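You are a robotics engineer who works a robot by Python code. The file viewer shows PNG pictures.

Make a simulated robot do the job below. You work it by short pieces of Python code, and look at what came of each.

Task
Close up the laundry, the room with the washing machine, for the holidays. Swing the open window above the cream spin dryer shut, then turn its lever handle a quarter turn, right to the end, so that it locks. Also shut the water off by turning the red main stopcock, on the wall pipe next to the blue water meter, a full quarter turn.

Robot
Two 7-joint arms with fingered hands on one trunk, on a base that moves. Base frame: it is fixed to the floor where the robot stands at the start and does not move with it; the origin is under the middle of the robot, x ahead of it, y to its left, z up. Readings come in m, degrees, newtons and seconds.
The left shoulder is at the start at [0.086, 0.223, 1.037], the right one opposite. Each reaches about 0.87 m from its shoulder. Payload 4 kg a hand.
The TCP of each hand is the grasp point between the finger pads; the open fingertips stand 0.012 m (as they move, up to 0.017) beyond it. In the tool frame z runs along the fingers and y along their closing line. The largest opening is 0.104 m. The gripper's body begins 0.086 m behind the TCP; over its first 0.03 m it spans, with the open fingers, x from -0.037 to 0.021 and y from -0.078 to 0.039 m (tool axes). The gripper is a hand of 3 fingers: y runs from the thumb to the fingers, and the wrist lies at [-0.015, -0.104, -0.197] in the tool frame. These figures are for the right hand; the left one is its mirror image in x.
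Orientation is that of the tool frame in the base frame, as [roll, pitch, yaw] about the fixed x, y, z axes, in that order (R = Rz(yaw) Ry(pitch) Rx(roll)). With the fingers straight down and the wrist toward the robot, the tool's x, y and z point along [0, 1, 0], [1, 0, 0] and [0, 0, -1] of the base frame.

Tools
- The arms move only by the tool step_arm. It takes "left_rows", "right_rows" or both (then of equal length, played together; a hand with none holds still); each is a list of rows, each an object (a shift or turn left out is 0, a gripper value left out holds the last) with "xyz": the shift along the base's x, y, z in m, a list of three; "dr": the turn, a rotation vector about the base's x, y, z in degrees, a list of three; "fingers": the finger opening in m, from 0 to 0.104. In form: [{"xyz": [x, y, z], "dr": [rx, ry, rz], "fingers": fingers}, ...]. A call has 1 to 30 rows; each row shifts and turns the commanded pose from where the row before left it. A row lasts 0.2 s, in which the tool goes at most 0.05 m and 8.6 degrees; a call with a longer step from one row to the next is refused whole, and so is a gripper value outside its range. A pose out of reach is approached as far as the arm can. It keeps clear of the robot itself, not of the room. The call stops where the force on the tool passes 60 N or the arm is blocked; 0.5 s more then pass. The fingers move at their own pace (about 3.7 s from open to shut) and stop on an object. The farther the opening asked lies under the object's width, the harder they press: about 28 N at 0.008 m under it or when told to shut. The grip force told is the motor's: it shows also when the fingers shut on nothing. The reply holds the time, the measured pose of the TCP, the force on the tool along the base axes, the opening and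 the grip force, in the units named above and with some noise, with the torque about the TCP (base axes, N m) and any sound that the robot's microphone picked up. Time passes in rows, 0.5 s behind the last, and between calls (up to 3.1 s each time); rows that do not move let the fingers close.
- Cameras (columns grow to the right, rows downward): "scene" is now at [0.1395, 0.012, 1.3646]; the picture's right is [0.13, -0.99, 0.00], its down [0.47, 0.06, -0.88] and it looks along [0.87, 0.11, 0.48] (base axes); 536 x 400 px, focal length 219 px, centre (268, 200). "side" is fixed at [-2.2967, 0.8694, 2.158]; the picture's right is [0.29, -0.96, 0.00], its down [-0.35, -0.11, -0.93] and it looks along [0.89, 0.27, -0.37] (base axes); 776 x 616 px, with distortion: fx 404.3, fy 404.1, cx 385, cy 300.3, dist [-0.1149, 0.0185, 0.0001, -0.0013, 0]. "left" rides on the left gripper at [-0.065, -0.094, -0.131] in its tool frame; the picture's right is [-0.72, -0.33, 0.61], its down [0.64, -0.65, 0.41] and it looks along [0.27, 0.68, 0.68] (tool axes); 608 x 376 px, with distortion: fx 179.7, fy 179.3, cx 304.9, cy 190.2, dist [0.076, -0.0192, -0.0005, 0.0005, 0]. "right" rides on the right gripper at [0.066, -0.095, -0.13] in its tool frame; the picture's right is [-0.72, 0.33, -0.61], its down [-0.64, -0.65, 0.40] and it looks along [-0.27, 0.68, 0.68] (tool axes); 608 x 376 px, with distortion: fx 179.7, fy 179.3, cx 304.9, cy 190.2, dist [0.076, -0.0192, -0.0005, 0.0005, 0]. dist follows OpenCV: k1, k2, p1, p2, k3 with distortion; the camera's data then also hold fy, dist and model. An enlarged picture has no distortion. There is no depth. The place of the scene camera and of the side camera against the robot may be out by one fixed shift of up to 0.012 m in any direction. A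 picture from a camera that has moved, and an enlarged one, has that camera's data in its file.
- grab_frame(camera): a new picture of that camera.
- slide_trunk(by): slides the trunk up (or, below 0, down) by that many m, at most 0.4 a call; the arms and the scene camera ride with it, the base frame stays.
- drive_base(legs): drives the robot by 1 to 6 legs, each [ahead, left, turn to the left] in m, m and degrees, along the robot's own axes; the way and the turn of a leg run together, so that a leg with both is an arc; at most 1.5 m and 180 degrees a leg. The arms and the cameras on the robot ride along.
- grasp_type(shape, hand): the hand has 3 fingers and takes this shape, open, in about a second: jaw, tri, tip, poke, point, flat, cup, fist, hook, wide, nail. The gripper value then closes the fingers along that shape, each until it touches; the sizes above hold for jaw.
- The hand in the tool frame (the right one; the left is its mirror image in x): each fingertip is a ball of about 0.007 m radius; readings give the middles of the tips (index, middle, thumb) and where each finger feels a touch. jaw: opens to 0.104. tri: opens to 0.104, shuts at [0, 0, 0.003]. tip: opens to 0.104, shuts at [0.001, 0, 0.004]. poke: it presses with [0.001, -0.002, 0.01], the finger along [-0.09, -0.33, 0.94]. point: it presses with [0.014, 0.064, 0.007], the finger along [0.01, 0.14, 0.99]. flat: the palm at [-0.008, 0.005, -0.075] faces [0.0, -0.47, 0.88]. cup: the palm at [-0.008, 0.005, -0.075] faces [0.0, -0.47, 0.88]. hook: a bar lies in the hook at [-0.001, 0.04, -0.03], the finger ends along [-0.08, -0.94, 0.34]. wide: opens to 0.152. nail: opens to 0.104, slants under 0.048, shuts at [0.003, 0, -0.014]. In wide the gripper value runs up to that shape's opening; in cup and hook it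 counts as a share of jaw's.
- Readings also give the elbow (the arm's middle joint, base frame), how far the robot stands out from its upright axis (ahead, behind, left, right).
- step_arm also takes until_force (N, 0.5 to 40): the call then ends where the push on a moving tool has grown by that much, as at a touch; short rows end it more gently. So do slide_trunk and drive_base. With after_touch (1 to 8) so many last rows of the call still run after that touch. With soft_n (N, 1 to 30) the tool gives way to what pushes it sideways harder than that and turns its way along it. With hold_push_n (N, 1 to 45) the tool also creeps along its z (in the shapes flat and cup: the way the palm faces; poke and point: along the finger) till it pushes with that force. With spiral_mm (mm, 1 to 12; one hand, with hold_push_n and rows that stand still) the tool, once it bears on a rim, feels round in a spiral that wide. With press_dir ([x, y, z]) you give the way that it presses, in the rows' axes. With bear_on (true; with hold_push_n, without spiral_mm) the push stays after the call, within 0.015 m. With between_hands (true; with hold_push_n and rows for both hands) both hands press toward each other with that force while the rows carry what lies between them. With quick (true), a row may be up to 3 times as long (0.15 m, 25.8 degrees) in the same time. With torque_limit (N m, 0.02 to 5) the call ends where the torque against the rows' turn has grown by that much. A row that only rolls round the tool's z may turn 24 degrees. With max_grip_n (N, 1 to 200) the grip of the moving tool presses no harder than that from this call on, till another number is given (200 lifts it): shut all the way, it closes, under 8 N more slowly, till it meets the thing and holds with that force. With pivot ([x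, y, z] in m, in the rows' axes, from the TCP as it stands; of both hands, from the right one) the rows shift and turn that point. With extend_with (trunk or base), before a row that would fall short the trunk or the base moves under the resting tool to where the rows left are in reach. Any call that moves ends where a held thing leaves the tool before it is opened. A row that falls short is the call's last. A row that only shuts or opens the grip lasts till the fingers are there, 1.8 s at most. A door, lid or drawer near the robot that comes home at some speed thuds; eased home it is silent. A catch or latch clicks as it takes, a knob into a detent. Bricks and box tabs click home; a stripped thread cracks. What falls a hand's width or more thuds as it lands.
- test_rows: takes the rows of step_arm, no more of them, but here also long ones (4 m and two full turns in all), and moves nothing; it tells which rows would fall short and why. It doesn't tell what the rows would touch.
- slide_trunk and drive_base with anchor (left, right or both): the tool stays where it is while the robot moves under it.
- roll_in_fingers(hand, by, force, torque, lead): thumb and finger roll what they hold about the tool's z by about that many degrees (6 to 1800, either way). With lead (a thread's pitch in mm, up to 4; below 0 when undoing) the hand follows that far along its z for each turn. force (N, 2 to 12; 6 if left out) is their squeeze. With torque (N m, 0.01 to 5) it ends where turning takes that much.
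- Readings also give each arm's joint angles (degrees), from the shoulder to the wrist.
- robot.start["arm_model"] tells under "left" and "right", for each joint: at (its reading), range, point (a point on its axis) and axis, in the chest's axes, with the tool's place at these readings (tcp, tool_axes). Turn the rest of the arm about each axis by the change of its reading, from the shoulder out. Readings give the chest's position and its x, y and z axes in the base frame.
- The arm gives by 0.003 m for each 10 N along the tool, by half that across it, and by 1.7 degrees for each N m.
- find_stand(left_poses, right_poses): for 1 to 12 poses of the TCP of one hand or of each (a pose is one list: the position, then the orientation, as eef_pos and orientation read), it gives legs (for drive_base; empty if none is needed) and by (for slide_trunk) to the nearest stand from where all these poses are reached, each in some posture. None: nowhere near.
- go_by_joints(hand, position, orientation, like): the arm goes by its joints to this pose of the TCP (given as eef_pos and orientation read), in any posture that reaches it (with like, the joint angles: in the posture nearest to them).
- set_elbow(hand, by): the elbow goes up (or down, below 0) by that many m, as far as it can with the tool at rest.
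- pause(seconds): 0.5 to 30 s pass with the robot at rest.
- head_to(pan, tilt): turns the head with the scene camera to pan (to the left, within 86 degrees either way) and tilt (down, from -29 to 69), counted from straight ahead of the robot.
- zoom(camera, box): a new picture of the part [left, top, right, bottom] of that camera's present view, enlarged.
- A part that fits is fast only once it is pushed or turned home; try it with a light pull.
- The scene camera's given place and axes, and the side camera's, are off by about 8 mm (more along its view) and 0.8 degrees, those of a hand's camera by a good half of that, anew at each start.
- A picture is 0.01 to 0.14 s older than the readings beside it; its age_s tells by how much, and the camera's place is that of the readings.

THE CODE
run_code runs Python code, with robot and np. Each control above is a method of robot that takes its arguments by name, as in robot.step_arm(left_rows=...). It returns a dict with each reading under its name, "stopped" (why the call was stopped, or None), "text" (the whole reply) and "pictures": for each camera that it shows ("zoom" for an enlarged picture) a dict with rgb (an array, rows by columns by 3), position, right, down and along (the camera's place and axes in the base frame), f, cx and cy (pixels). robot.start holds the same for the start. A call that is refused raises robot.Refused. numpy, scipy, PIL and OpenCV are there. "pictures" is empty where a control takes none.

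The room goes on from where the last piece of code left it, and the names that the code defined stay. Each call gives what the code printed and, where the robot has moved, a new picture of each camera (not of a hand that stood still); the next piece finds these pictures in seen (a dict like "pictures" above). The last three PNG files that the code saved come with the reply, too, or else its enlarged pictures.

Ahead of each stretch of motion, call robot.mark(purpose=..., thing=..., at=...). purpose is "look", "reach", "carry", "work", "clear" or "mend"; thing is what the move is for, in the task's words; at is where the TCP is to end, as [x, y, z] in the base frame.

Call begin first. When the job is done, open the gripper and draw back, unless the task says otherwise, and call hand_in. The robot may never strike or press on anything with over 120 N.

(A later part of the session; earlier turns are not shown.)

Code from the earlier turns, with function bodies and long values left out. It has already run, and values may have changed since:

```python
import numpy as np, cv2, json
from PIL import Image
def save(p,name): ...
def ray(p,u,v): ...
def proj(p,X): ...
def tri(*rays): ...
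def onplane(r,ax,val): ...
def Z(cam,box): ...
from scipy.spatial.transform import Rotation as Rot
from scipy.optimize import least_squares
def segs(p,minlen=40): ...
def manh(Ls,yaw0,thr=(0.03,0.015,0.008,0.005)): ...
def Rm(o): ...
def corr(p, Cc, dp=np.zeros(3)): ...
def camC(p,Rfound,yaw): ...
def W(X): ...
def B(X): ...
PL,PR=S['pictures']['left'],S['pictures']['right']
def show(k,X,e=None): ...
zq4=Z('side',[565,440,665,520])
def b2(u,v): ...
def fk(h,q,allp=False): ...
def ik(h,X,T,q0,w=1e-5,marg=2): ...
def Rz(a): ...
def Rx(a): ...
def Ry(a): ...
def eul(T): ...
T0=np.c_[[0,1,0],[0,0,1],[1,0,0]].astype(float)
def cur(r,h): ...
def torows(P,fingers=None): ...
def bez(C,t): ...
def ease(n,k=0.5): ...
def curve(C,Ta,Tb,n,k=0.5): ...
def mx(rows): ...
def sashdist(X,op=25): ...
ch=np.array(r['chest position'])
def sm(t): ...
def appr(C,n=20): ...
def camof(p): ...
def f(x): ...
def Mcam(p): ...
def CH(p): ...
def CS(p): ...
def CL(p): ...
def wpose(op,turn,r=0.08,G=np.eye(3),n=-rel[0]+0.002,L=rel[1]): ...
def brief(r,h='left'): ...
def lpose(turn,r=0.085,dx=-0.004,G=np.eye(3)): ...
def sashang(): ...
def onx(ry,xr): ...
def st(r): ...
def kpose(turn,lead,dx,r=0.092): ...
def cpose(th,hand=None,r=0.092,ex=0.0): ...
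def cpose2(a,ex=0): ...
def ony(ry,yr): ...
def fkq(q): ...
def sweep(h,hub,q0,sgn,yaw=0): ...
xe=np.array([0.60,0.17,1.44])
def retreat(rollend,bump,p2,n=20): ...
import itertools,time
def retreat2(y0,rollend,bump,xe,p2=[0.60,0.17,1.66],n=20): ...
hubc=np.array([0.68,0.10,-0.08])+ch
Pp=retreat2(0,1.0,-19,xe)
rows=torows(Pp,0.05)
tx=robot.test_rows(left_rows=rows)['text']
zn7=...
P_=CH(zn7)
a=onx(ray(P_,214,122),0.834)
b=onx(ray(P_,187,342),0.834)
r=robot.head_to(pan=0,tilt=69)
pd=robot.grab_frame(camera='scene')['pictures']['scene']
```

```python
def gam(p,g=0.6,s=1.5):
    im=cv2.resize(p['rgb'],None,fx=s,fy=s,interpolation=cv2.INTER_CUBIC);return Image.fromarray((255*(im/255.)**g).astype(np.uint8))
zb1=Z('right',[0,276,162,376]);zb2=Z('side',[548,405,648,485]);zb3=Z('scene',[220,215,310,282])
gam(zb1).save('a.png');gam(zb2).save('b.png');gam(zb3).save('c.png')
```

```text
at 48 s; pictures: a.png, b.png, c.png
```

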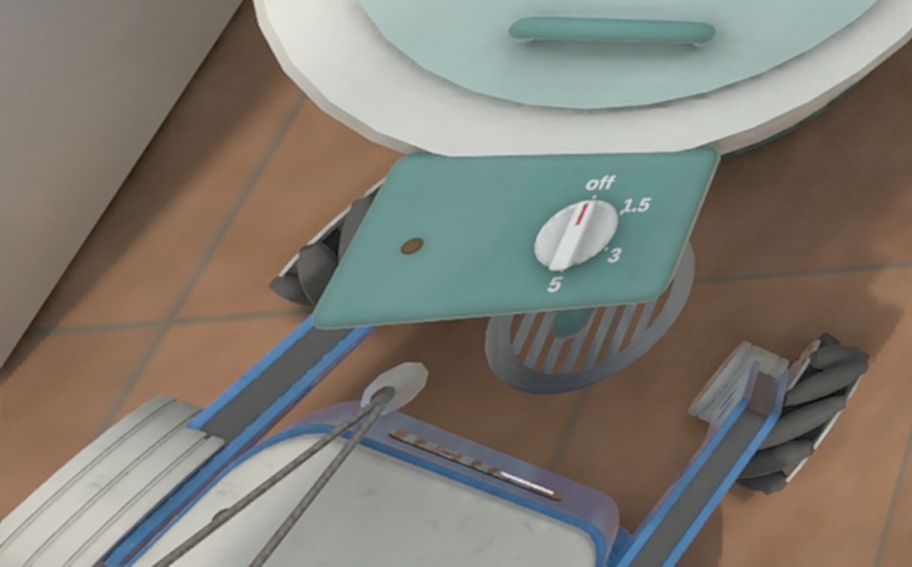

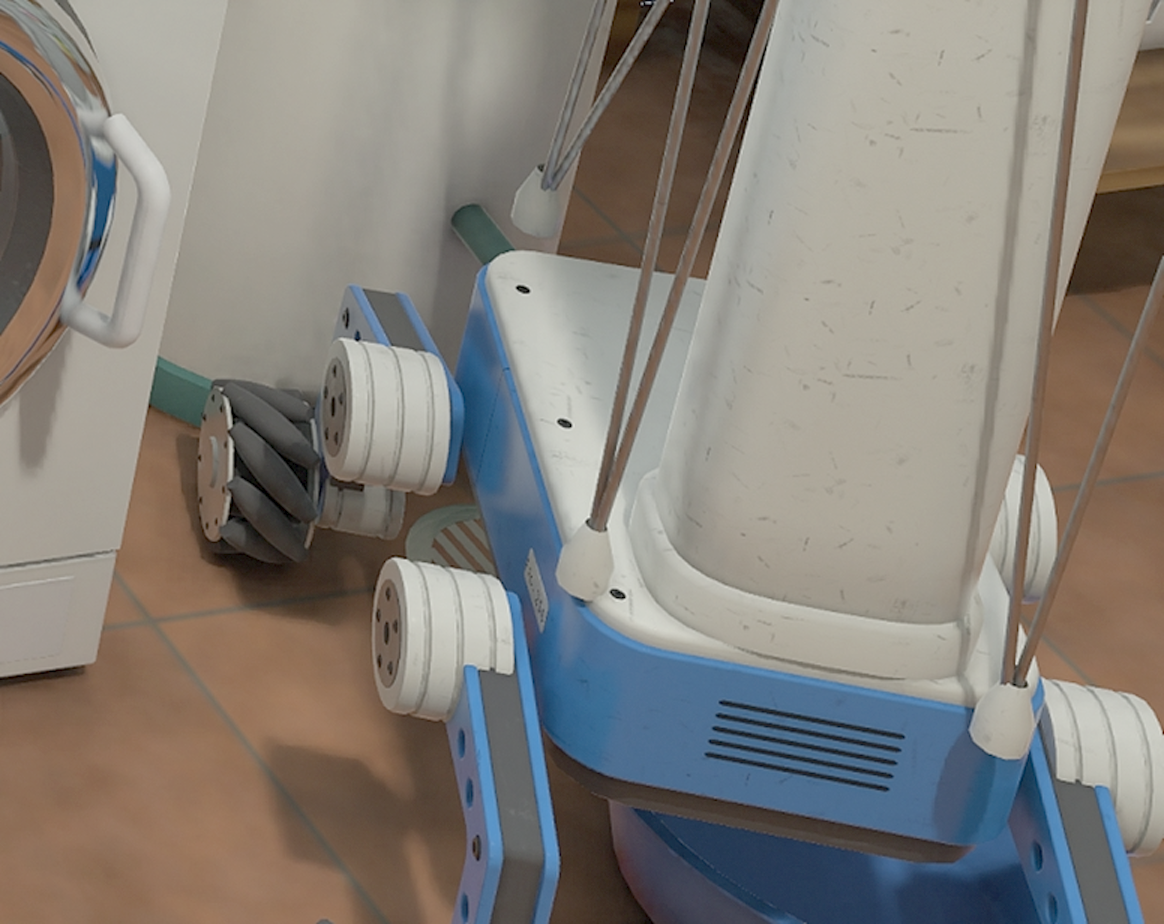

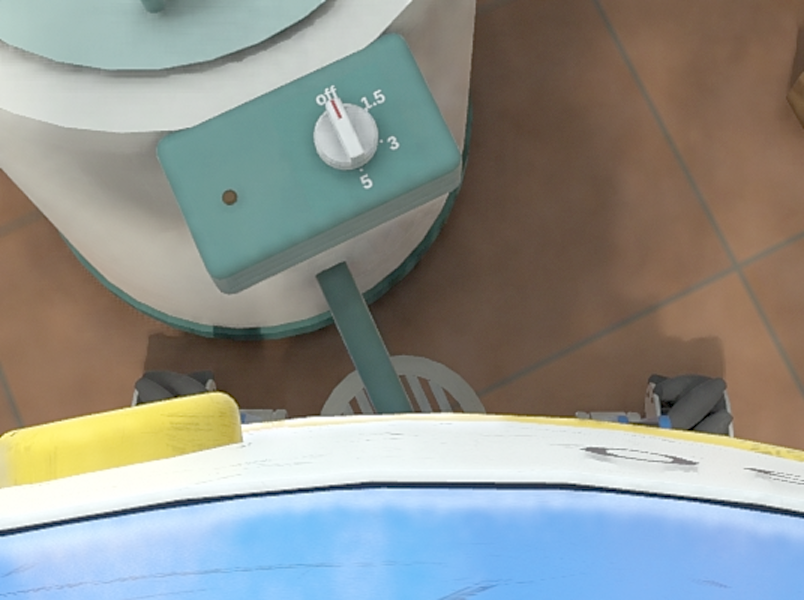

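```python
Cr=camC(PR,Rot.from_euler('xyz',[-0.1821,0.4812,25.5541],degrees=True),26.0)
A1,A2,A3=corr(zb1,Cr),CS(zb2),CH(zb3)
def rr(p,u,v): return ray(p,u/1.5,v/1.5)
show('FR wheel front (head)',onplane(rr(A3,688,375),2,0.07));show('FR outer',onplane(rr(A3,733,425),2,0.09));show('FR motor in',onplane(rr(A3,577,417),2,0.07))
show('FL wheel front (head)',onplane(rr(A3,175,371),2,0.07));show('FL outer',onplane(rr(A3,133,400),2,0.09));show('FL motor in',onplane(rr(A3,286,413),2,0.07))
ring=np.array([onplane(rr(A3,*uv),2,0.04)[:2] for uv in [(66,245),(120,297),(190,332),(260,339),(330,325),(400,280),(445,222),(472,120)]])
def cfit(p):
    s=least_squares(lambda x:np.linalg.norm(p-x[:2],axis=1)-x[2],np.r_[p.mean(0)+[0.1,0],0.15]);return s.x,np.abs(s.fun).max()
print('dryer',cfit(ring))
show('spout root',*tri(rr(A3,330,270),rr(A2,467,218)))
for h in (0.06,0.09,0.12): show('spout tip',onplane(rr(A1,566,335),2,h))
show('ctl corner',*tri(rr(A3,222,282),rr(A1,315,325)));show('ctl corner',*tri(rr(A3,460,165),rr(A1,655,299)))
show('FR motor inner',onplane(rr(A1,718,380),2,0.06));show('FR wheel rear',onplane(rr(A1,760,490),2,0.06));show('FR wheel front',onplane(rr(A1,843,340),2,0.06))
show('washer corner',onplane(rr(A2,94,663),2,0.012));show('washer side',onplane(rr(A1,0,368),2,0.012));show('washer side',onplane(rr(A1,243,0),2,0.012))
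print('door handle',onx(rr(A2,160,195),0.14),onx(rr(A2,125,335),0.14))
Q4=CS(zq4)
def sym(l,r_):
    o,d=ray(Q4,*r_);m=np.array([1,-1,1]);return tri(ray(Q4,*l),(o*m,d*m))
show('rear knee',*sym((207,310),(590,391)));show('rear motor in',*sym((216,441),(501,502)));show('chassis bottom rear',*sym((268,268),(488,311)))
show('rear wheel c',*sym((118,425),(620,531)))
bot=np.array([onplane(ray(Q4,*b2(*uv)),2,0.004)[:2] for uv in [(240,300),(300,390),(400,468),(500,527),(600,563),(700,581),(780,575),(850,548)]]);print('basin bottom',cfit(bot))
for h in (0.06,0.07,0.08,0.09,0.10):
    rim=np.array([onplane(ray(Q4,*b2(*uv)),2,h)[:2] for uv in [(255,190),(330,268),(420,335),(520,390),(620,432),(720,458),(820,466),(915,452)]]);print('rim',h,cfit(rim))
```

```text
FR wheel front (head) [ 0.302 -0.208  0.07 ] room [ 0.18  -0.319  0.07 ] 
FR outer [ 0.261 -0.24   0.09 ] room [ 0.129 -0.33   0.09 ] 
FR motor in [ 0.268 -0.118  0.07 ] room [ 0.189 -0.224  0.07 ] 
FL wheel front (head) [0.302 0.206 0.07 ] room [0.362 0.053 0.07 ] 
FL outer [0.277 0.236 0.09 ] room [0.352 0.09  0.09 ] 
FL motor in [0.27  0.115 0.07 ] room [ 0.293 -0.015  0.07 ] 
dryer (array([0.5195, 0.1535, 0.1885]), np.float64(0.0015878513340050748))
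spout root [0.359 0.075 0.22 ] room [ 0.355 -0.09   0.22 ] [0.0003 0.0003]
spout tip [0.233 0.023 0.06 ] room [ 0.22  -0.081  0.06 ] 
spout tip [0.237 0.023 0.09 ] room [ 0.223 -0.083  0.09 ] 
spout tip [0.24  0.022 0.12 ] room [ 0.226 -0.085  0.12 ] 
ctl corner [0.275 0.108 0.686] room [ 0.294 -0.023  0.686] [0.0016 0.0016]
ctl corner [ 0.334 -0.013  0.696] room [ 0.294 -0.158  0.696] [0.0015 0.0015]
FR motor inner [ 0.246 -0.116  0.06 ] room [ 0.17  -0.212  0.06 ] 
FR wheel rear [ 0.191 -0.216  0.06 ] room [ 0.076 -0.278  0.06 ] 
FR wheel front [ 0.308 -0.194  0.06 ] room [ 0.192 -0.309  0.06 ] 
washer corner [0.074 0.322 0.012] room [0.208 0.257 0.012] 
washer side [0.092 0.335 0.012] room [0.229 0.261 0.012] 
washer side [0.34  0.456 0.012] room [0.505 0.26  0.012] 
door handle [0.14   0.3305 0.4736] [0.14   0.3361 0.3645]
rear knee [-0.251  0.154  0.217] room [-0.158  0.248  0.217] [0.0014 0.0014]
rear motor in [-0.246  0.118  0.061] room [-0.169  0.214  0.061] [0.0001 0.0001]
chassis bottom rear [-0.185  0.091  0.221] room [-0.126  0.163  0.221] [0.0002 0.0002]
rear wheel c [-0.261  0.206  0.071] room [-0.144  0.3    0.071] [0.0008 0.0008]
basin bottom (array([ 0.0011, -0.1058,  0.1184]), np.float64(0.0013670876967090406))
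rim 0.06 (array([ 0.0383, -0.1213,  0.1463]), np.float64(0.0006970149778555423))
rim 0.07 (array([ 0.0271, -0.1166,  0.1456]), np.float64(0.0006936803884212417))
rim 0.08 (array([ 0.0159, -0.1119,  0.1449]), np.float64(0.0006903458040897759))
rim 0.09 (array([ 0.0047, -0.1072,  0.1442]), np.float64(0.0006870112151042829))
rim 0.1 (array([-0.0065, -0.1025,  0.1435]), np.float64(0.0006836766426060459))
at 48 s; pictures: none, as the robot has not moved
```

```python
print('spout',ony(rr(A2,467,218),-0.09),ony(rr(A2,497,256),-0.09))
print('edges',ony(rr(A2,481,207),-0.09),ony(rr(A2,514,249),-0.09),ony(rr(A2,453,226),-0.09),ony(rr(A2,483,264),-0.09))
zb4=Z('side',[572,414,604,440]);gam(zb4,0.6,1.0).save('a.png')
BAS=W([0.002,-0.106,0])[:2];DRY=W([0.5195,0.1535,0])[:2];print(BAS,DRY)
def boxd(px,py,x0,x1,y0,y1):
    dx=np.maximum(x0-px,px-x1);dy=np.maximum(y0-py,py-y1)
    return np.hypot(np.maximum(dx,0),np.maximum(dy,0))+np.minimum(np.maximum(dx,dy),0)
WHEEL=(0.19,0.31,0.175,0.24);MOT=(0.218,0.28,0.115,0.175);LEG=(0.05,0.275,0.135,0.175);HIP=(0.04,0.16,0.13,0.225);CHS=(-1,0.21,-1,0.13)
def clear(X,Y,TH,under=True,parts=False):
    c,s=np.cos(np.radians(TH)),np.sin(np.radians(TH))
    def loc(p): 
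        dx,dy=p[0]-X,p[1]-Y;return np.abs(c*dx+s*dy),np.abs(-s*dx+c*dy)
    def d(p,bs): 
        a,b=loc(p);return np.minimum.reduce([boxd(a,b,*k) for k in bs])
    out={}
    out['basin']=np.minimum(d(BAS,[WHEEL]),d(BAS,[MOT]))-0.143
    out['dryer']=d(DRY,[WHEEL,MOT,CHS])-0.19
    out['spout']=np.minimum.reduce([d((x,-0.088),[LEG,HIP,CHS]+([] if under else [WHEEL,MOT]))-0.012 for x in (0.235,0.27,0.31,0.35)])
    w=[d((0.208,0.257),[WHEEL,LEG,HIP,CHS]),d((0.14,0.33),[LEG,HIP,CHS])-0.012]
    for px in (-0.31,0.19,0.31):
        for py in (-0.24,0.175,0.24):
            w.append(boxd(X+c*px-s*py,Y+s*px+c*py,0.208,1,0.257,2))
    for px,py in ((0.275,0.175),(0.275,0.135),(0.275,-0.175),(0.16,-0.225)):
        w.append(boxd(X+c*px-s*py,Y+s*px+c*py,0.155,1,0.38,0.8))
    out['washer']=np.minimum.reduce(w)
    return out if parts else np.minimum.reduce(list(out.values()))
s0=np.r_[W([0.0021,-0.0008,0])[:2],-26.2];print(clear(*s0,parts=True))
gx=np.arange(-0.55,0.12,0.005);gy=np.arange(-0.35,0.35,0.005);gt=np.arange(-120,121,1.5)
X_,Y_,T_=np.meshgrid(gx,gy,gt,indexing='ij')
from scipy import ndimage
i0=tuple(int(np.argmin(abs(g-v))) for g,v in zip((gx,gy,gt),s0))
for under in (True,False):
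    Cg=clear(X_,Y_,T_,under)
    for side,mask in (('ccw',T_>-40),('cw',T_<0)):
        for th in np.arange(0.04,-0.03,-0.0025):
            lab,_=ndimage.label((Cg>th)&mask,np.ones((3,3,3)))
            if lab[i0]>0 and (lab[0]==lab[i0]).any(): print(under,side,'best clearance',round(th,4));break
```

```text
spout [ 0.355 -0.09   0.22 ] [ 0.3208 -0.09    0.2143]
edges [ 0.3449 -0.09    0.2379] [ 0.3076 -0.09    0.2314] [ 0.3659 -0.09    0.204 ] [ 0.3314 -0.09    0.1986]
[-0.0447 -0.0961] [ 0.5342 -0.0898]
{'basin': np.float64(0.059164808101599714), 'dryer': np.float64(0.017719397170124024), 'spout': np.float64(0.025605452191927235), 'washer': np.float64(0.0982212831451397)}
True ccw best clearance 0.02
True cw best clearance 0.02
False ccw best clearance -0.0
False cw best clearance -0.0
at 48 s; pictures: a.png
```

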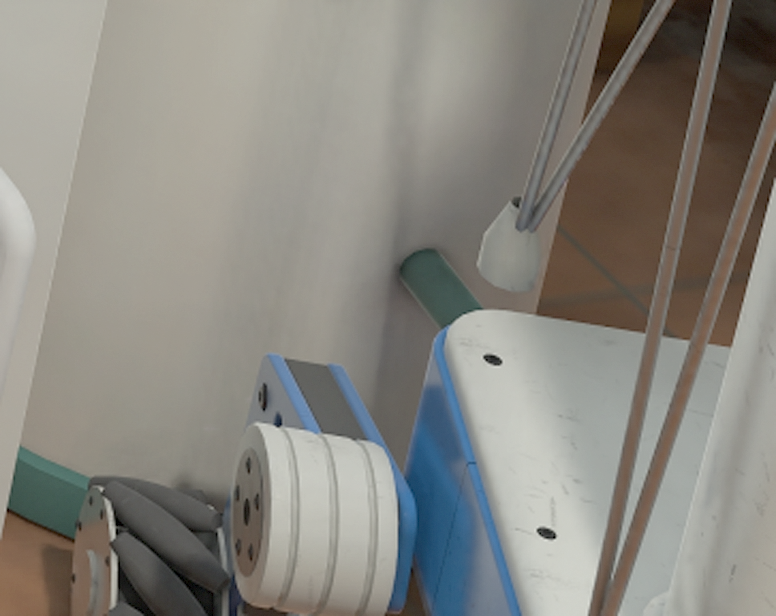

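```python
from scipy.optimize import minimize
def arc(s,leg,n=25):
    a,l,t=leg;u=np.linspace(0,1,n+1)[1:];w=np.radians(t)+1e-9
    Sx=np.sin(w*u)/w;Cx=(1-np.cos(w*u))/w
    dx=a*Sx-l*Cx;dy=a*Cx+l*Sx;c,s_=np.cos(np.radians(s[2])),np.sin(np.radians(s[2]))
    return np.c_[s[0]+c*dx-s_*dy,s[1]+s_*dx+c*dy,s[2]+t*u]
def leg_to(s,g):
    c,s_=np.cos(np.radians(s[2])),np.sin(np.radians(s[2]));d=np.array(g[:2])-s[:2]
    dx,dy=c*d[0]+s_*d[1],-s_*d[0]+c*d[1];t=g[2]-s[2];w=np.radians(t)+1e-9
    Sx=np.sin(w)/w;Cx=(1-np.cos(w))/w
    a,l=np.linalg.solve([[Sx,-Cx],[Cx,Sx]],[dx,dy]);return [float(a),float(l),float(t)]
def path(s,wps,n=25):
    out=[]
    for g in wps: out.append(arc(s,leg_to(s,g),n));s=np.array(g)
    return np.vstack(out)
Cg=clear(X_,Y_,T_,True)
from scipy.sparse import coo_matrix
from scipy.sparse.csgraph import dijkstra
sub=Cg[::2,::2,::2];sx,sy,stt=gx[::2],gy[::2],gt[::2]
idx=np.arange(sub.size).reshape(sub.shape);cost=1+np.exp(np.clip((0.055-sub)/0.006,-20,30))
I=[];J=[];V=[]
for d in itertools.product((-1,0,1),repeat=3):
    if d<=(0,0,0): continue
    a=tuple(slice(max(0,-k),sub.shape[i]-max(0,k)) for i,k in enumerate(d));b=tuple(slice(max(0,k),sub.shape[i]-max(0,-k)) for i,k in enumerate(d))
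    m=(sub[a]>0.005)&(sub[b]>0.005)
    I.append(idx[a][m]);J.append(idx[b][m]);V.append(((cost[a]+cost[b])*np.linalg.norm(np.array(d)*[1,1,1.6]))[m])
G=coo_matrix((np.concatenate(V),(np.concatenate(I),np.concatenate(J))),shape=(sub.size,)*2).tocsr()
j0=idx[tuple(int(np.argmin(abs(g-v))) for g,v in zip((sx,sy,stt),s0))]
D,pr=dijkstra(G,directed=False,indices=j0,return_predecessors=True)
j=idx[5,-3,int(np.argmin(abs(stt-66)))];pp=[]
while j!=j0: k=np.unravel_index(j,sub.shape);pp.append((sx[k[0]],sy[k[1]],stt[k[2]],sub[k]));j=pr[j]
pp=np.array(pp[::-1]);print(pp[::3])
```

```text
[[ -0.01     0.     -27.       0.0258]
 [ -0.03    -0.01   -21.       0.0515]
 [ -0.05    -0.04   -12.       0.0668]
 [ -0.06    -0.07    -3.       0.0735]
 [ -0.07    -0.09     6.       0.0759]
 [ -0.1     -0.07    15.       0.0417]
 [ -0.12    -0.04    21.       0.0263]
 [ -0.11    -0.01    27.       0.0391]
 [ -0.1     -0.02    36.       0.0592]
 [ -0.13    -0.01    45.       0.0539]
 [ -0.16     0.02    45.       0.0468]
 [ -0.19     0.05    45.       0.0464]
 [ -0.22     0.08    45.       0.0466]
 [ -0.25     0.11    45.       0.0532]
 [ -0.28     0.14    45.       0.0682]
 [ -0.31     0.17    45.       0.0901]
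 [ -0.34     0.2     45.       0.1171]
 [ -0.37     0.23    45.       0.1478]
 [ -0.4      0.25    45.       0.172 ]
 [ -0.43     0.25    45.       0.1782]
 [ -0.46     0.28    54.       0.1996]
 [ -0.49     0.31    63.       0.1995]]
at 48 s; pictures: none, as the robot has not moved
```

```python
def obj(v,s,fixed):
    wps=list(v.reshape(-1,3)*[1,1,200])+fixed
    Pt=path(s,wps);c=clear(*Pt.T,parts=True)
    ds=np.linalg.norm(np.diff(np.vstack([s,Pt]),axis=0)*[1,1,0.005],axis=1)
    return np.sum(ds*(1+sum(np.exp(np.clip((0.045-k)/0.006,-30,20)) for k in c.values())))
goal=[np.array([-0.45,0.30,60.])]
best=None
for init in ([[-0.07,-0.085,6],[-0.12,-0.03,22],[-0.13,-0.01,45],[-0.27,0.13,47]],[[-0.08,-0.07,8],[-0.12,-0.01,28],[-0.15,0.01,47]],[[-0.09,-0.08,12],[-0.12,-0.02,25],[-0.15,0.01,50],[-0.3,0.12,55]]):
    o=minimize(obj,(np.array(init)/[1,1,200]).ravel(),args=(s0,goal),method='Nelder-Mead',options=dict(maxiter=5000,maxfev=5000,xatol=1e-4,fatol=1e-4,adaptive=True))
    wps=list(o.x.reshape(-1,3)*[1,1,200])+goal;print(round(o.fun,3),np.round(wps,3).tolist())
    s=s0
    for g in wps:
        lg=leg_to(s,g);c=clear(*arc(s,lg,60).T,parts=True);print('   ',np.round(lg,3),{k:round(float(v.min()),3) for k,v in c.items()});s=g
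    if best is None or o.fun<best[0]: best=(o.fun,wps)
def draw(poses,name):
    im=np.full((900,900,3),255,np.uint8);sc=700
    def px(p): return (int(450-(p[1]-0.1)*sc),int(450-(p[0]+0.05)*sc))
    cv2.circle(im,px(BAS),int(0.146*sc),(0,0,255),2);cv2.circle(im,px(DRY),int(0.19*sc),(0,120,0),2);cv2.line(im,px((0.235,-0.088)),px((0.35,-0.088)),(0,120,0),17)
    cv2.rectangle(im,px((0.208,0.257)),px((0.8,0.857)),(0,0,0),2);cv2.circle(im,px((0.14,0.33)),8,(0,0,0),2)
    for i,(x,y,t) in enumerate(poses):
        col=(int(255*i/len(poses)),60,int(255-255*i/len(poses))//2)
        for b in (WHEEL,MOT):
            for a_,b_ in itertools.product((1,-1),repeat=2):
                c=[(Rz(t)@[a_*u,b_*v,0])[:2]+[x,y] for u,v in ((b[0],b[2]),(b[1],b[2]),(b[1],b[3]),(b[0],b[3]))]
                cv2.polylines(im,[np.array([px(k) for k in c])],True,col,1)
    Image.fromarray(im).save(name)
draw(np.vstack([s0,path(s0,best[1],5)]),'a.png')
```

```text
3.956 [[-0.105, -0.096, 17.023], [-0.127, -0.053, 26.394], [-0.111, -0.009, 38.195], [-0.28, 0.155, 43.64], [-0.45, 0.3, 60.0]]
    [-0.101 -0.105 43.223] {'basin': 0.045, 'dryer': 0.022, 'spout': 0.028, 'washer': 0.051}
    [-0.005  0.048  9.371] {'basin': 0.026, 'dryer': 0.089, 'spout': 0.025, 'washer': 0.093}
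    [ 0.037  0.029 11.801] {'basin': 0.026, 'dryer': 0.071, 'spout': 0.025, 'washer': 0.122}
    [-0.02   0.235  5.445] {'basin': 0.047, 'dryer': 0.08, 'spout': 0.072, 'washer': 0.114}
    [ 0.009  0.224 16.36 ] {'basin': 0.071, 'dryer': 0.326, 'spout': 0.302, 'washer': 0.116}
4.579 [[-0.103, -0.09, 15.694], [-0.125, -0.046, 24.808], [-0.114, -0.008, 30.188], [-0.45, 0.3, 60.0]]
    [-0.098 -0.1   41.894] {'basin': 0.045, 'dryer': 0.022, 'spout': 0.028, 'washer': 0.05}
    [-0.005  0.049  9.114] {'basin': 0.025, 'dryer': 0.091, 'spout': 0.025, 'washer': 0.085}
    [0.027 0.029 5.38 ] {'basin': 0.025, 'dryer': 0.072, 'spout': 0.024, 'washer': 0.103}
    [-0.019  0.461 29.812] {'basin': 0.037, 'dryer': 0.077, 'spout': 0.067, 'washer': 0.089}
3.956 [[-0.105, -0.098, 17.466], [-0.127, -0.056, 26.553], [-0.112, -0.009, 38.843], [-0.3, 0.166, 44.843], [-0.45, 0.3, 60.0]]
    [-0.101 -0.107 43.666] {'basin': 0.045, 'dryer': 0.022, 'spout': 0.028, 'washer': 0.051}
    [-0.005  0.047  9.087] {'basin': 0.025, 'dryer': 0.089, 'spout': 0.025, 'washer': 0.095}
    [ 0.037  0.032 12.29 ] {'basin': 0.026, 'dryer': 0.072, 'spout': 0.024, 'washer': 0.124}
    [-0.023  0.256  6.001] {'basin': 0.047, 'dryer': 0.084, 'spout': 0.073, 'washer': 0.115}
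    [ 0.014  0.201 15.157] {'basin': 0.082, 'dryer': 0.353, 'spout': 0.327, 'washer': 0.127}
at 48 s; pictures: a.png
```

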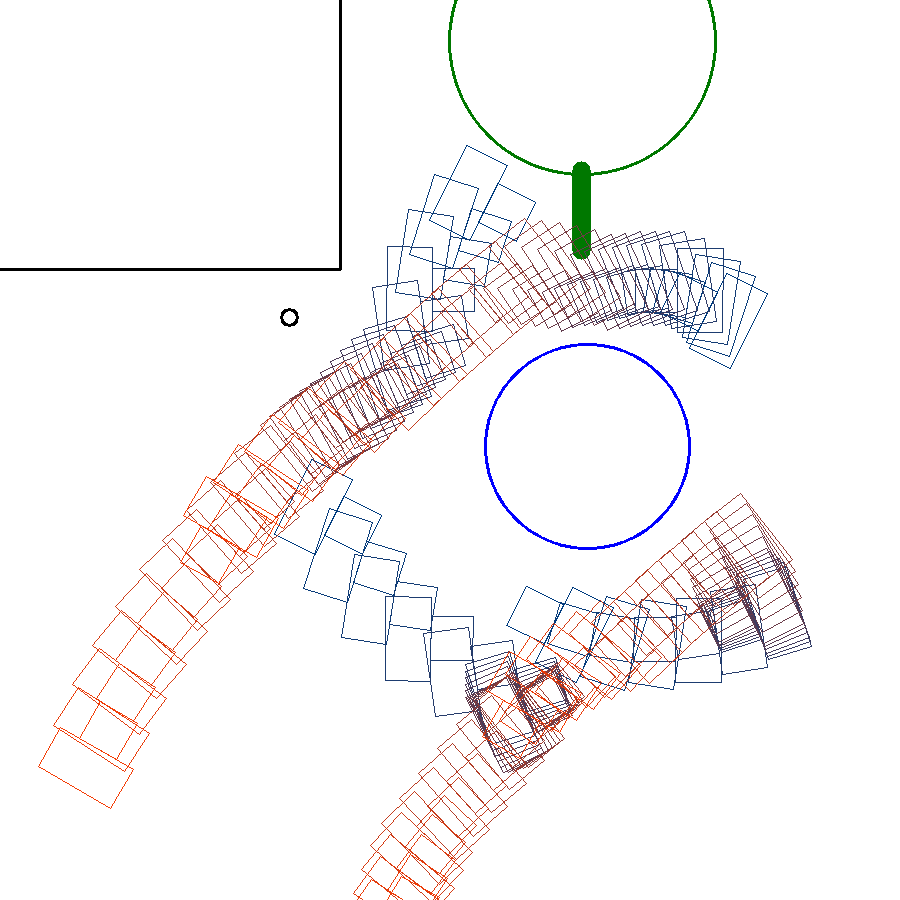

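```python
def bstate(r):
    v=r['robot x, y, heading'];return np.r_[W([v[0],v[1],0])[:2],v[2]-26.0]
WP=[np.array(w) for w in [[-0.105,-0.096,17.0],[-0.127,-0.053,26.4],[-0.111,-0.009,38.2],[-0.28,0.155,43.6],[-0.45,0.30,60.0]]]
VALVE=B([-0.235,2.50,1.0])
robot.mark(purpose='reach',thing='red main stopcock',at=[float(v) for v in VALVE])
s=bstate(r);lg=[0.6*v for v in leg_to(s,WP[0])];print(s,lg,arc(s,lg)[-1])
r=robot.drive_base(legs=[lg])
print(r['stopped'],r['time'],bstate(r),clear(*bstate(r),parts=True));print([l for l in r['text'].split('\n') if not l.startswith(('left','right'))])
zb5=Z('side',[545,410,685,522]);zb6=Z('scene',[240,215,350,297])
```

```text
[  0.0015  -0.0016 -26.2   ] [-0.06060089111013113, -0.06304307276236598, 25.92] [-0.0713 -0.0487 -0.28  ]
None 50.4 [-0.074  -0.0429  0.7   ] {'basin': np.float64(0.05603328737100133), 'dryer': np.float64(0.13114120244896132), 'spout': np.float64(0.08038982697962213), 'washer': np.float64(0.05613471460796679)}
['time: 50.4', 'trunk travel left (down, up): [-0.935, 0.005]', 'robot x, y, heading: [-0.0477, -0.071, 26.7]', 'stands out: [0.615, 0.343, 0.308, 0.46]', 'chest position: [-0.0427, -0.0732, 1.5184]', 'chest axes: [[0.8967, 0.4427, -0.0016], [-0.4427, 0.8967, 0.0004], [0.0016, 0.0004, 1.0]]', 'head pan, tilt: [0.0, 68.7]']
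at 50 s; pictures: scene, right, left, side, 230_zoom.png, 231_zoom.png
```

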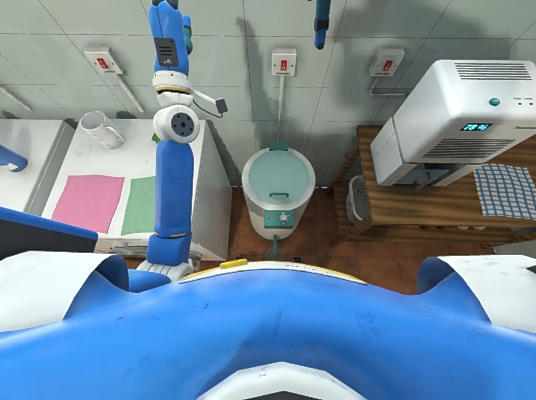

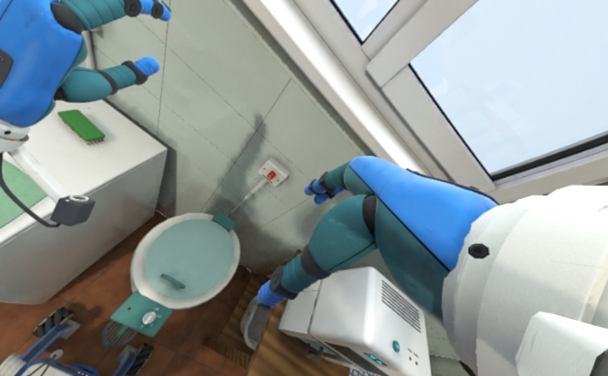

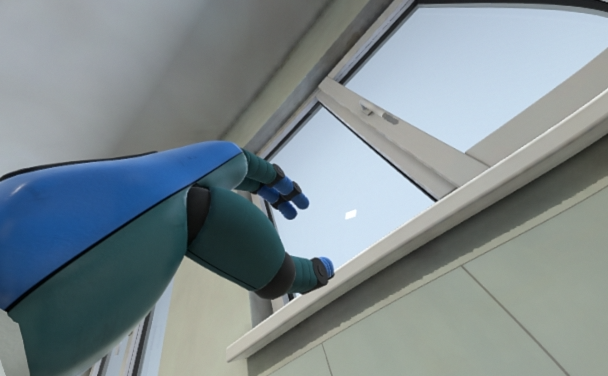

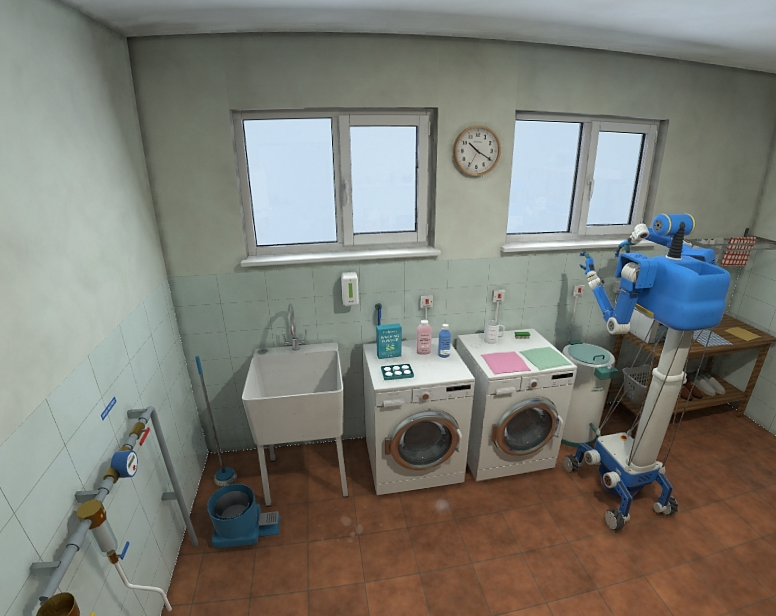

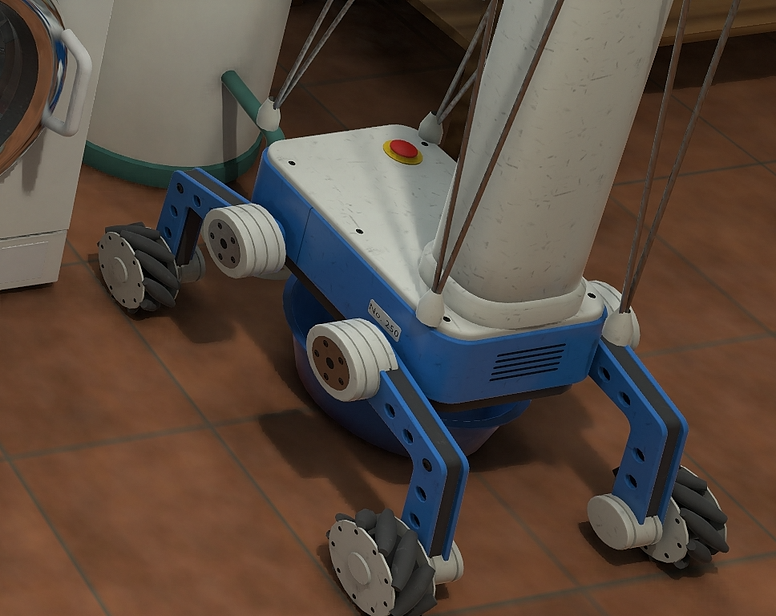

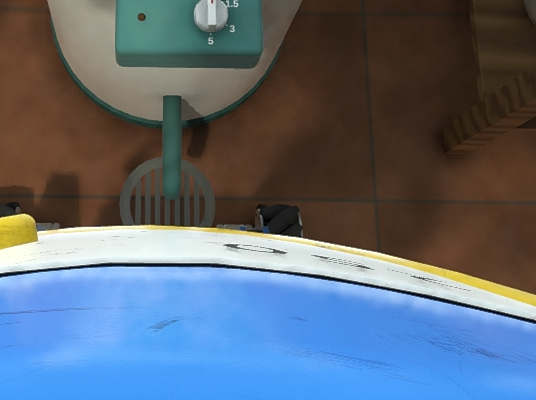

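```python
def overlay(p,c=None,R_=0.144,h=0.093,name='a.png'):
    c=BAS if c is None else c
    im=np.array(gam(p,0.6,1.5));P_=CS(p)
    for a in np.radians(np.arange(0,360,6)):
        for rr_,hh,col in ((R_,h,(255,255,0)),(0.118,0.004,(0,255,0))):
            u=proj(P_,B([c[0]+rr_*np.cos(a),c[1]+rr_*np.sin(a),hh]))*1.5
            cv2.circle(im,(int(u[0]),int(u[1])),2,col,-1)
    Image.fromarray(im).save(name)
overlay(zb5)
zb7=Z('right',[20,286,166,376]);gam(zb7).save('b.png')
for h in (0.17,0.2): print(W(onplane(ray(CH(zb6),171,199),2,h)))
print(ony(ray(CS(zb5),230,78),-0.09),ony(ray(CS(zb5),277,138),-0.09))
```

```text
[ 0.2231 -0.0927  0.17  ]
[ 0.2195 -0.0918  0.2   ]
[ 0.3512 -0.09    0.2205] [ 0.2377 -0.09    0.2012]
at 50 s; pictures: a.png, b.png
```

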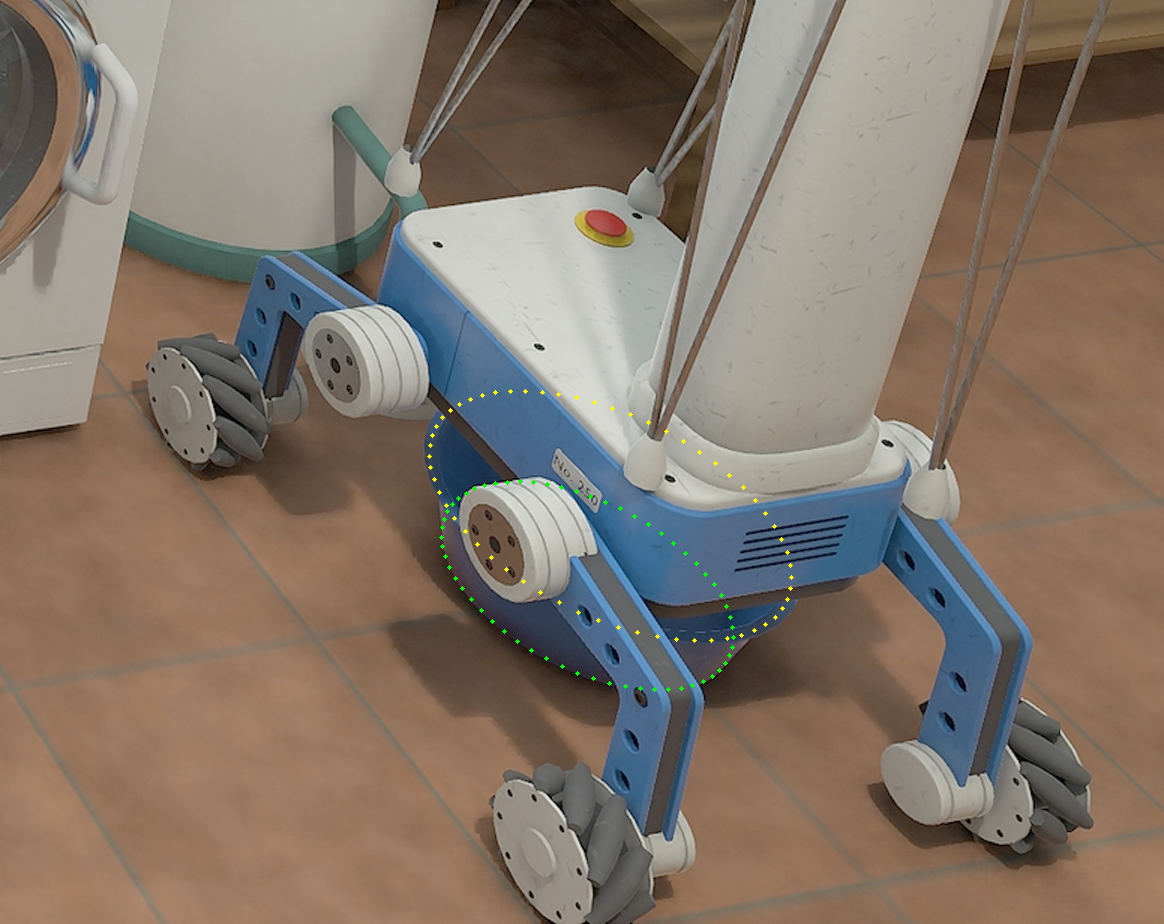

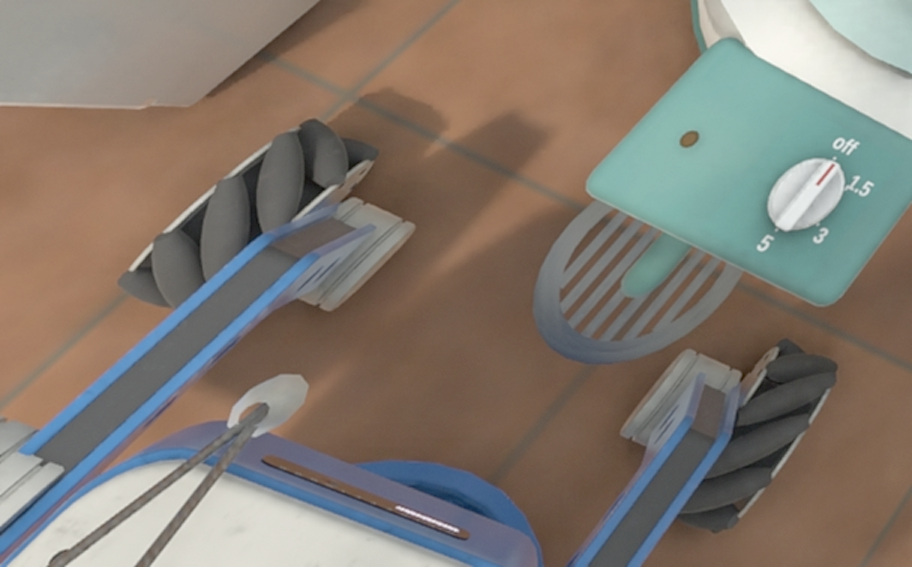

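```python
A7=corr(zb7,Cr)
for uv in [(375,464),(440,463),(490,482),(525,520)]:
    X=W(onplane(rr(A7,*uv),2,0.093));print(X,np.linalg.norm(X[:2]-BAS))
print('FR motor',W(onplane(rr(A7,657,393),2,0.07)),(Rz(0.7)@[0.248,-0.116,0])[:2]+bstate(r)[:2])
def go(wps):
    global r
    s=bstate(r);legs=[]
    for g in wps: legs.append(leg_to(s,g));s=np.array(g)
    c=clear(*path(bstate(r),wps,40).T,parts=True);print('plan',np.round(legs,3).tolist(),{k:round(float(v.min()),3) for k,v in c.items()})
    r=robot.drive_base(legs=legs)
    print(r['stopped'],r['time'],bstate(r),{k:round(float(v),3) for k,v in clear(*bstate(r),parts=True).items()},[l for l in r['text'].split('\n') if l.startswith('heard')])
    return r['stopped'] is None
ok=go([WP[0]])
if ok and clear(*path(bstate(r),WP[1:3],40).T).min()>0.018: ok=go(WP[1:3])
zb5=Z('side',[545,410,685,522]);overlay(zb5)
zb7=Z('right',[20,286,166,376]);gam(zb7).save('b.png')
```

```text
[ 0.0908 -0.036   0.093 ] 0.14823894733431614
[ 0.1027 -0.0708  0.093 ] 0.14955208425169852
[ 0.1034 -0.1082  0.093 ] 0.14852230031492164
[ 0.0928 -0.1468  0.093 ] 0.14648791565412392
FR motor [ 0.1765 -0.1663  0.07  ] [ 0.1754 -0.1559]
plan [[-0.039, -0.048, 16.3]] {'basin': 0.045, 'dryer': 0.113, 'spout': 0.056, 'washer': 0.046}
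None 52.4 [-0.1034 -0.1048 16.2   ] {'basin': 0.049, 'dryer': 0.117, 'spout': 0.067, 'washer': 0.092} []
plan [[-0.003, 0.057, 10.2], [0.037, 0.029, 11.8]] {'basin': 0.025, 'dryer': 0.072, 'spout': 0.025, 'washer': 0.093}
None 54.9 [-0.1151 -0.0061 38.3   ] {'basin': 0.056, 'dryer': 0.082, 'spout': 0.073, 'washer': 0.125} []
at 55 s; pictures: scene, right, left, side, a.png, b.png
```

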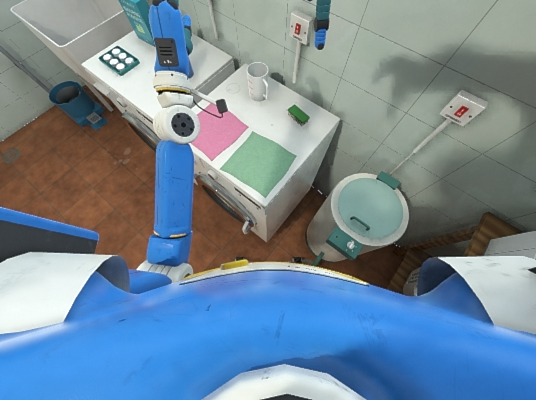

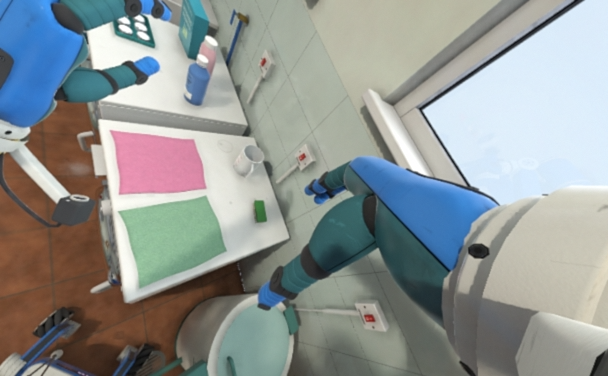

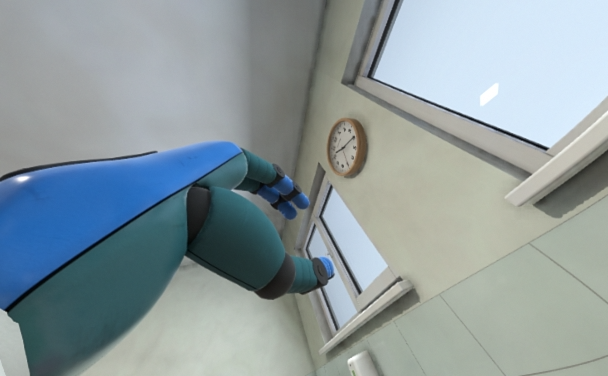

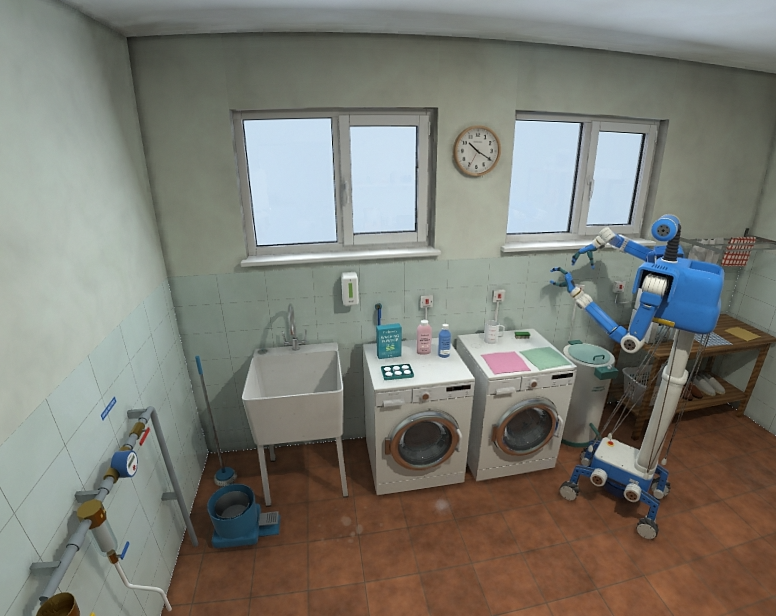

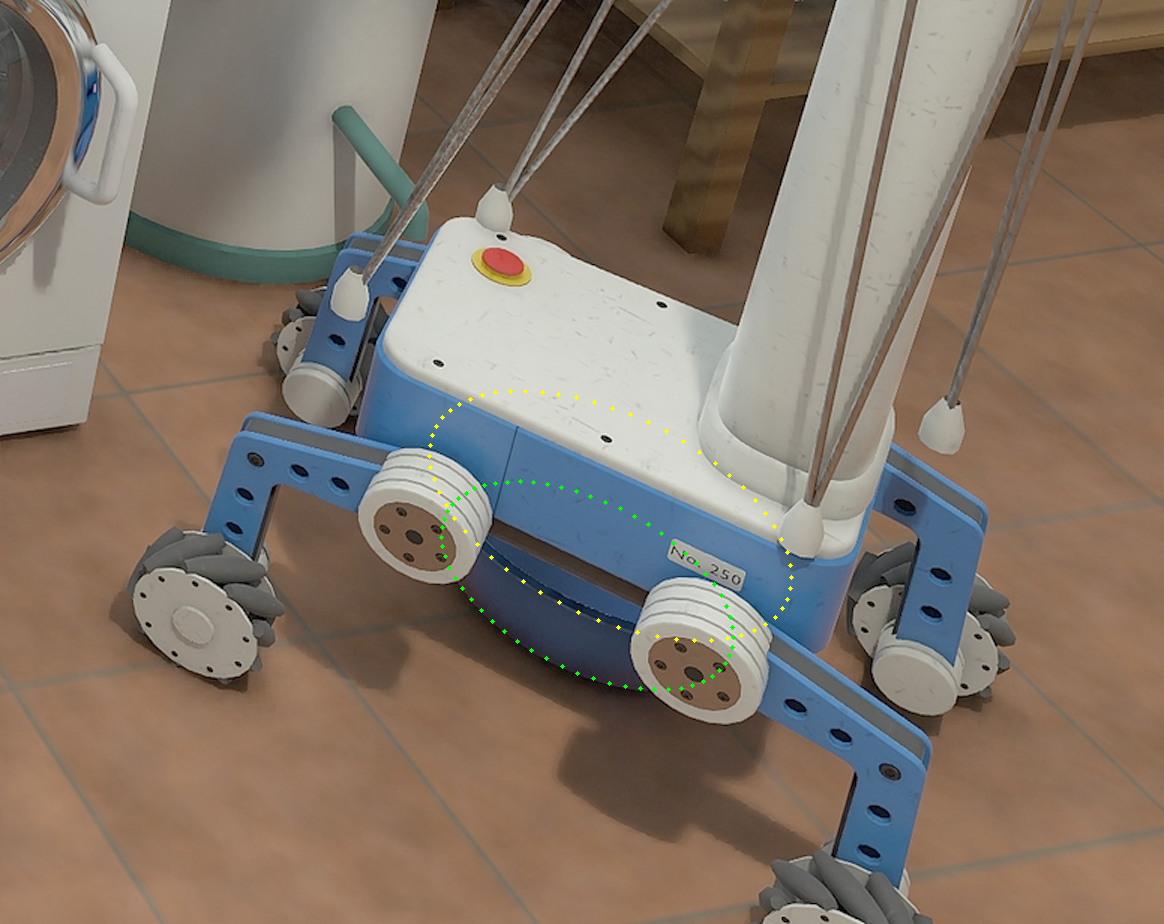

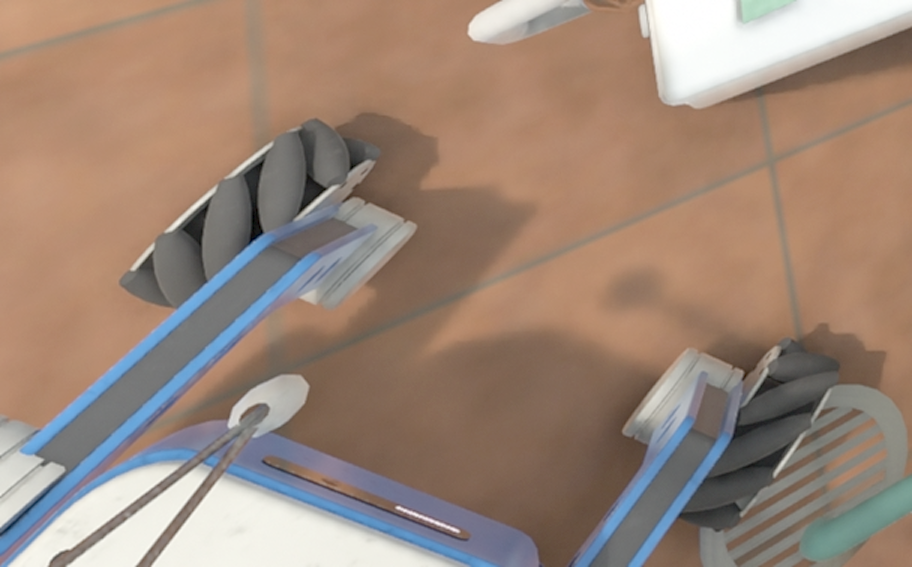

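```python
VH=np.array([-0.16,2.605,0.992])
chp=np.array(r['chest position']);hd=r['robot x, y, heading'][2];xl,tl=cur(r,'left')
for th,hx,hy in [(55,0.69,0.12),(55,0.68,0.18),(60,0.69,0.12),(65,0.70,0.05),(75,0.70,-0.04),(50,0.66,0.24)]:
    pos=VH[:2]-(Rz(th)@[hx,hy,0])[:2]
    fr=[pos+(Rz(th)@[a,b,0])[:2] for a,b in ((0.31,-0.24),(0.31,-0.175),(0.19,-0.24))]
    cl=min(min(boxd(*p,0.025,0.18,2.15,2.3),boxd(*p,-0.035,0.25,2.28,2.54)) for p in fr)
    print(th,hx,hy,'stand',pos,'bucket clearance',round(float(cl),3))
    Rv=Rz(hd+90-th);hubc=chp+Rz(hd)@[hx,hy,-0.125]
    for sg in (1,-1):
        Pq=[(xl,tl),(hubc+Rv@[-0.06,0.075,0],Rv@T0)]+[(hubc+Rv@Rx(sg*a)@np.array([0,0.075,0]),Rv@Rx(sg*a)@T0) for a in range(0,111,10)]
        print('   ',sg,robot.test_rows(left_rows=torows(Pq))['text'].split('\n')[0][:150])
        q,e=ik('left',np.array([hx,hy,-0.125])+Rz(90-th)@[0,0.075,0],Rz(90-th)@T0,np.array([15,5,-20,100,100,40,-80.]),w=3e-5)
        print(sweep('left',[hx,hy,-0.125],q,sg,90-th)[[0,2,5]])
```

```text
55 0.69 0.12 stand [-0.4575  1.971 ] bucket clearance 0.125
    1 left hand would fall short: row 11, 12, 13 (row 11: joint 5, 7 at its end (1 is at the shoulder); short by 0.01 m and 8.0 degrees; another posture of 
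[[  20.       7.     -25.      92.      71.      62.     -90.       0.   ]
 [  21.      17.     -25.     110.     107.      43.    -150.       0.   ]
 [  76.      52.     -83.     110.     162.      71.    -170.       0.047]]
    -1 every row is in reach
[[ 20.   7. -25.  92.  71.  62. -90.   0.]
 [ 30.  -5. -22.  68.  71.  89. -49.   0.]
 [ 59. -19.   0.  31.  94. 102.  13.   0.]]
55 0.68 0.18 stand [-0.4026  1.9447] bucket clearance 0.104
    1 left hand would fall short: row 11, 12, 13 (row 11: joint 5, 7 at its end (1 is at the shoulder); short by 0.01 m and 8.0 degrees; another posture of 
[[  15.      12.     -20.      98.      74.      58.     -88.       0.   ]
 [  18.      27.     -22.     114.     112.      42.    -146.       0.   ]
 [  73.      62.     -81.     116.     162.      66.    -170.       0.041]]
    -1 every row is in reach
[[ 15.  12. -20.  98.  74.  58. -88.   0.]
 [ 24.   0. -19.  77.  72.  83. -50.   0.]
 [ 45. -16.  -3.  53.  91.  97.   2.   0.]]
60 0.69 0.12 stand [-0.4011  1.9474] bucket clearance 0.083
    1 left hand would fall short: row 11, 12, 13 (row 11: joint 5, 7 at its end (1 is at the shoulder); short by 0.01 m and 8.0 degrees; another posture of 
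[[  19.      10.     -25.      94.      73.      58.     -87.       0.   ]
 [  22.      23.     -26.     111.     111.      41.    -146.       0.   ]
 [  76.      55.     -83.     112.     162.      65.    -170.       0.042]]
    -1 every row is in reach
[[ 19.  10. -25.  94.  73.  58. -87.   0.]
 [ 28.  -3. -23.  72.  72.  84. -48.   0.]
 [ 51. -19.  -4.  44.  92.  97.   6.   0.]]
65 0.7 0.05 stand [-0.4105  1.9495] bucket clearance 0.089
    1 left hand would fall short: row 11, 12, 13 (row 11: joint 5, 7 at its end (1 is at the shoulder); short by 0.01 m and 8.0 degrees; another posture of 
[[  23.       6.     -29.      88.      73.      59.     -85.       0.   ]
 [  26.      17.     -30.     105.     109.      39.    -145.       0.   ]
 [  78.      46.     -83.     105.     162.      63.    -170.       0.043]]
    -1 left hand would fall short: row 13 (row 13: the arm would meet the robot's body; short by 0.005 m and 5.0 degrees; another posture of the arm reaches 
[[ 23.   6. -29.  88.  73.  59. -85.   0.]
 [ 33.  -7. -26.  64.  73.  85. -45.   0.]
 [ 65. -21. -11.  22. 106.  99.  17.   0.]]
75 0.7 -0.04 stand [-0.3798  1.9392] bucket clearance 0.093
    1 left hand would fall short: row 11, 12, 13 (row 11: joint 5, 7 at its end (1 is at the shoulder); short by 0.009 m and 7.0 degrees; the last pose is i
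[[  29.      3.    -34.     82.     73.     57.    -80.      0.  ]
 [  32.     14.    -35.     99.    108.     36.   -139.      0.  ]
 [  81.     37.    -83.     99.    162.     55.   -170.      0.04]]
    -1 left hand would fall short: row 10, 11, 12, 13 (row 10: the arm would meet the robot's body; short by 0.01 m and 8.0 degrees; no clear posture reaches
[[ 29.      3.    -34.     82.     73.     57.    -80.      0.   ]
 [ 38.    -12.    -30.     55.     74.     83.    -41.      0.   ]
 [ 75.    -21.    -63.     17.    162.     98.     24.      0.009]]
50 0.66 0.24 stand [-0.4004  1.9451] bucket clearance 0.122
    1 left hand would fall short: row 11, 12, 13 (row 11: joint 5, 7 at its end (1 is at the shoulder); short by 0.01 m and 8.0 degrees; another posture of 
[[  10.     14.    -16.    103.     75.     58.    -89.      0.  ]
 [  12.     30.    -17.    118.    113.     44.   -146.      0.  ]
 [  69.     70.    -80.    120.    162.     68.   -170.      0.04]]
    -1 every row is in reach
[[ 10.  14. -16. 103.  75.  58. -89.   0.]
 [ 20.   3. -15.  83.  72.  83. -51.   0.]
 [ 40. -12.  -1.  62.  90.  96.  -2.   0.]]
at 55 s; pictures: scene, side
```

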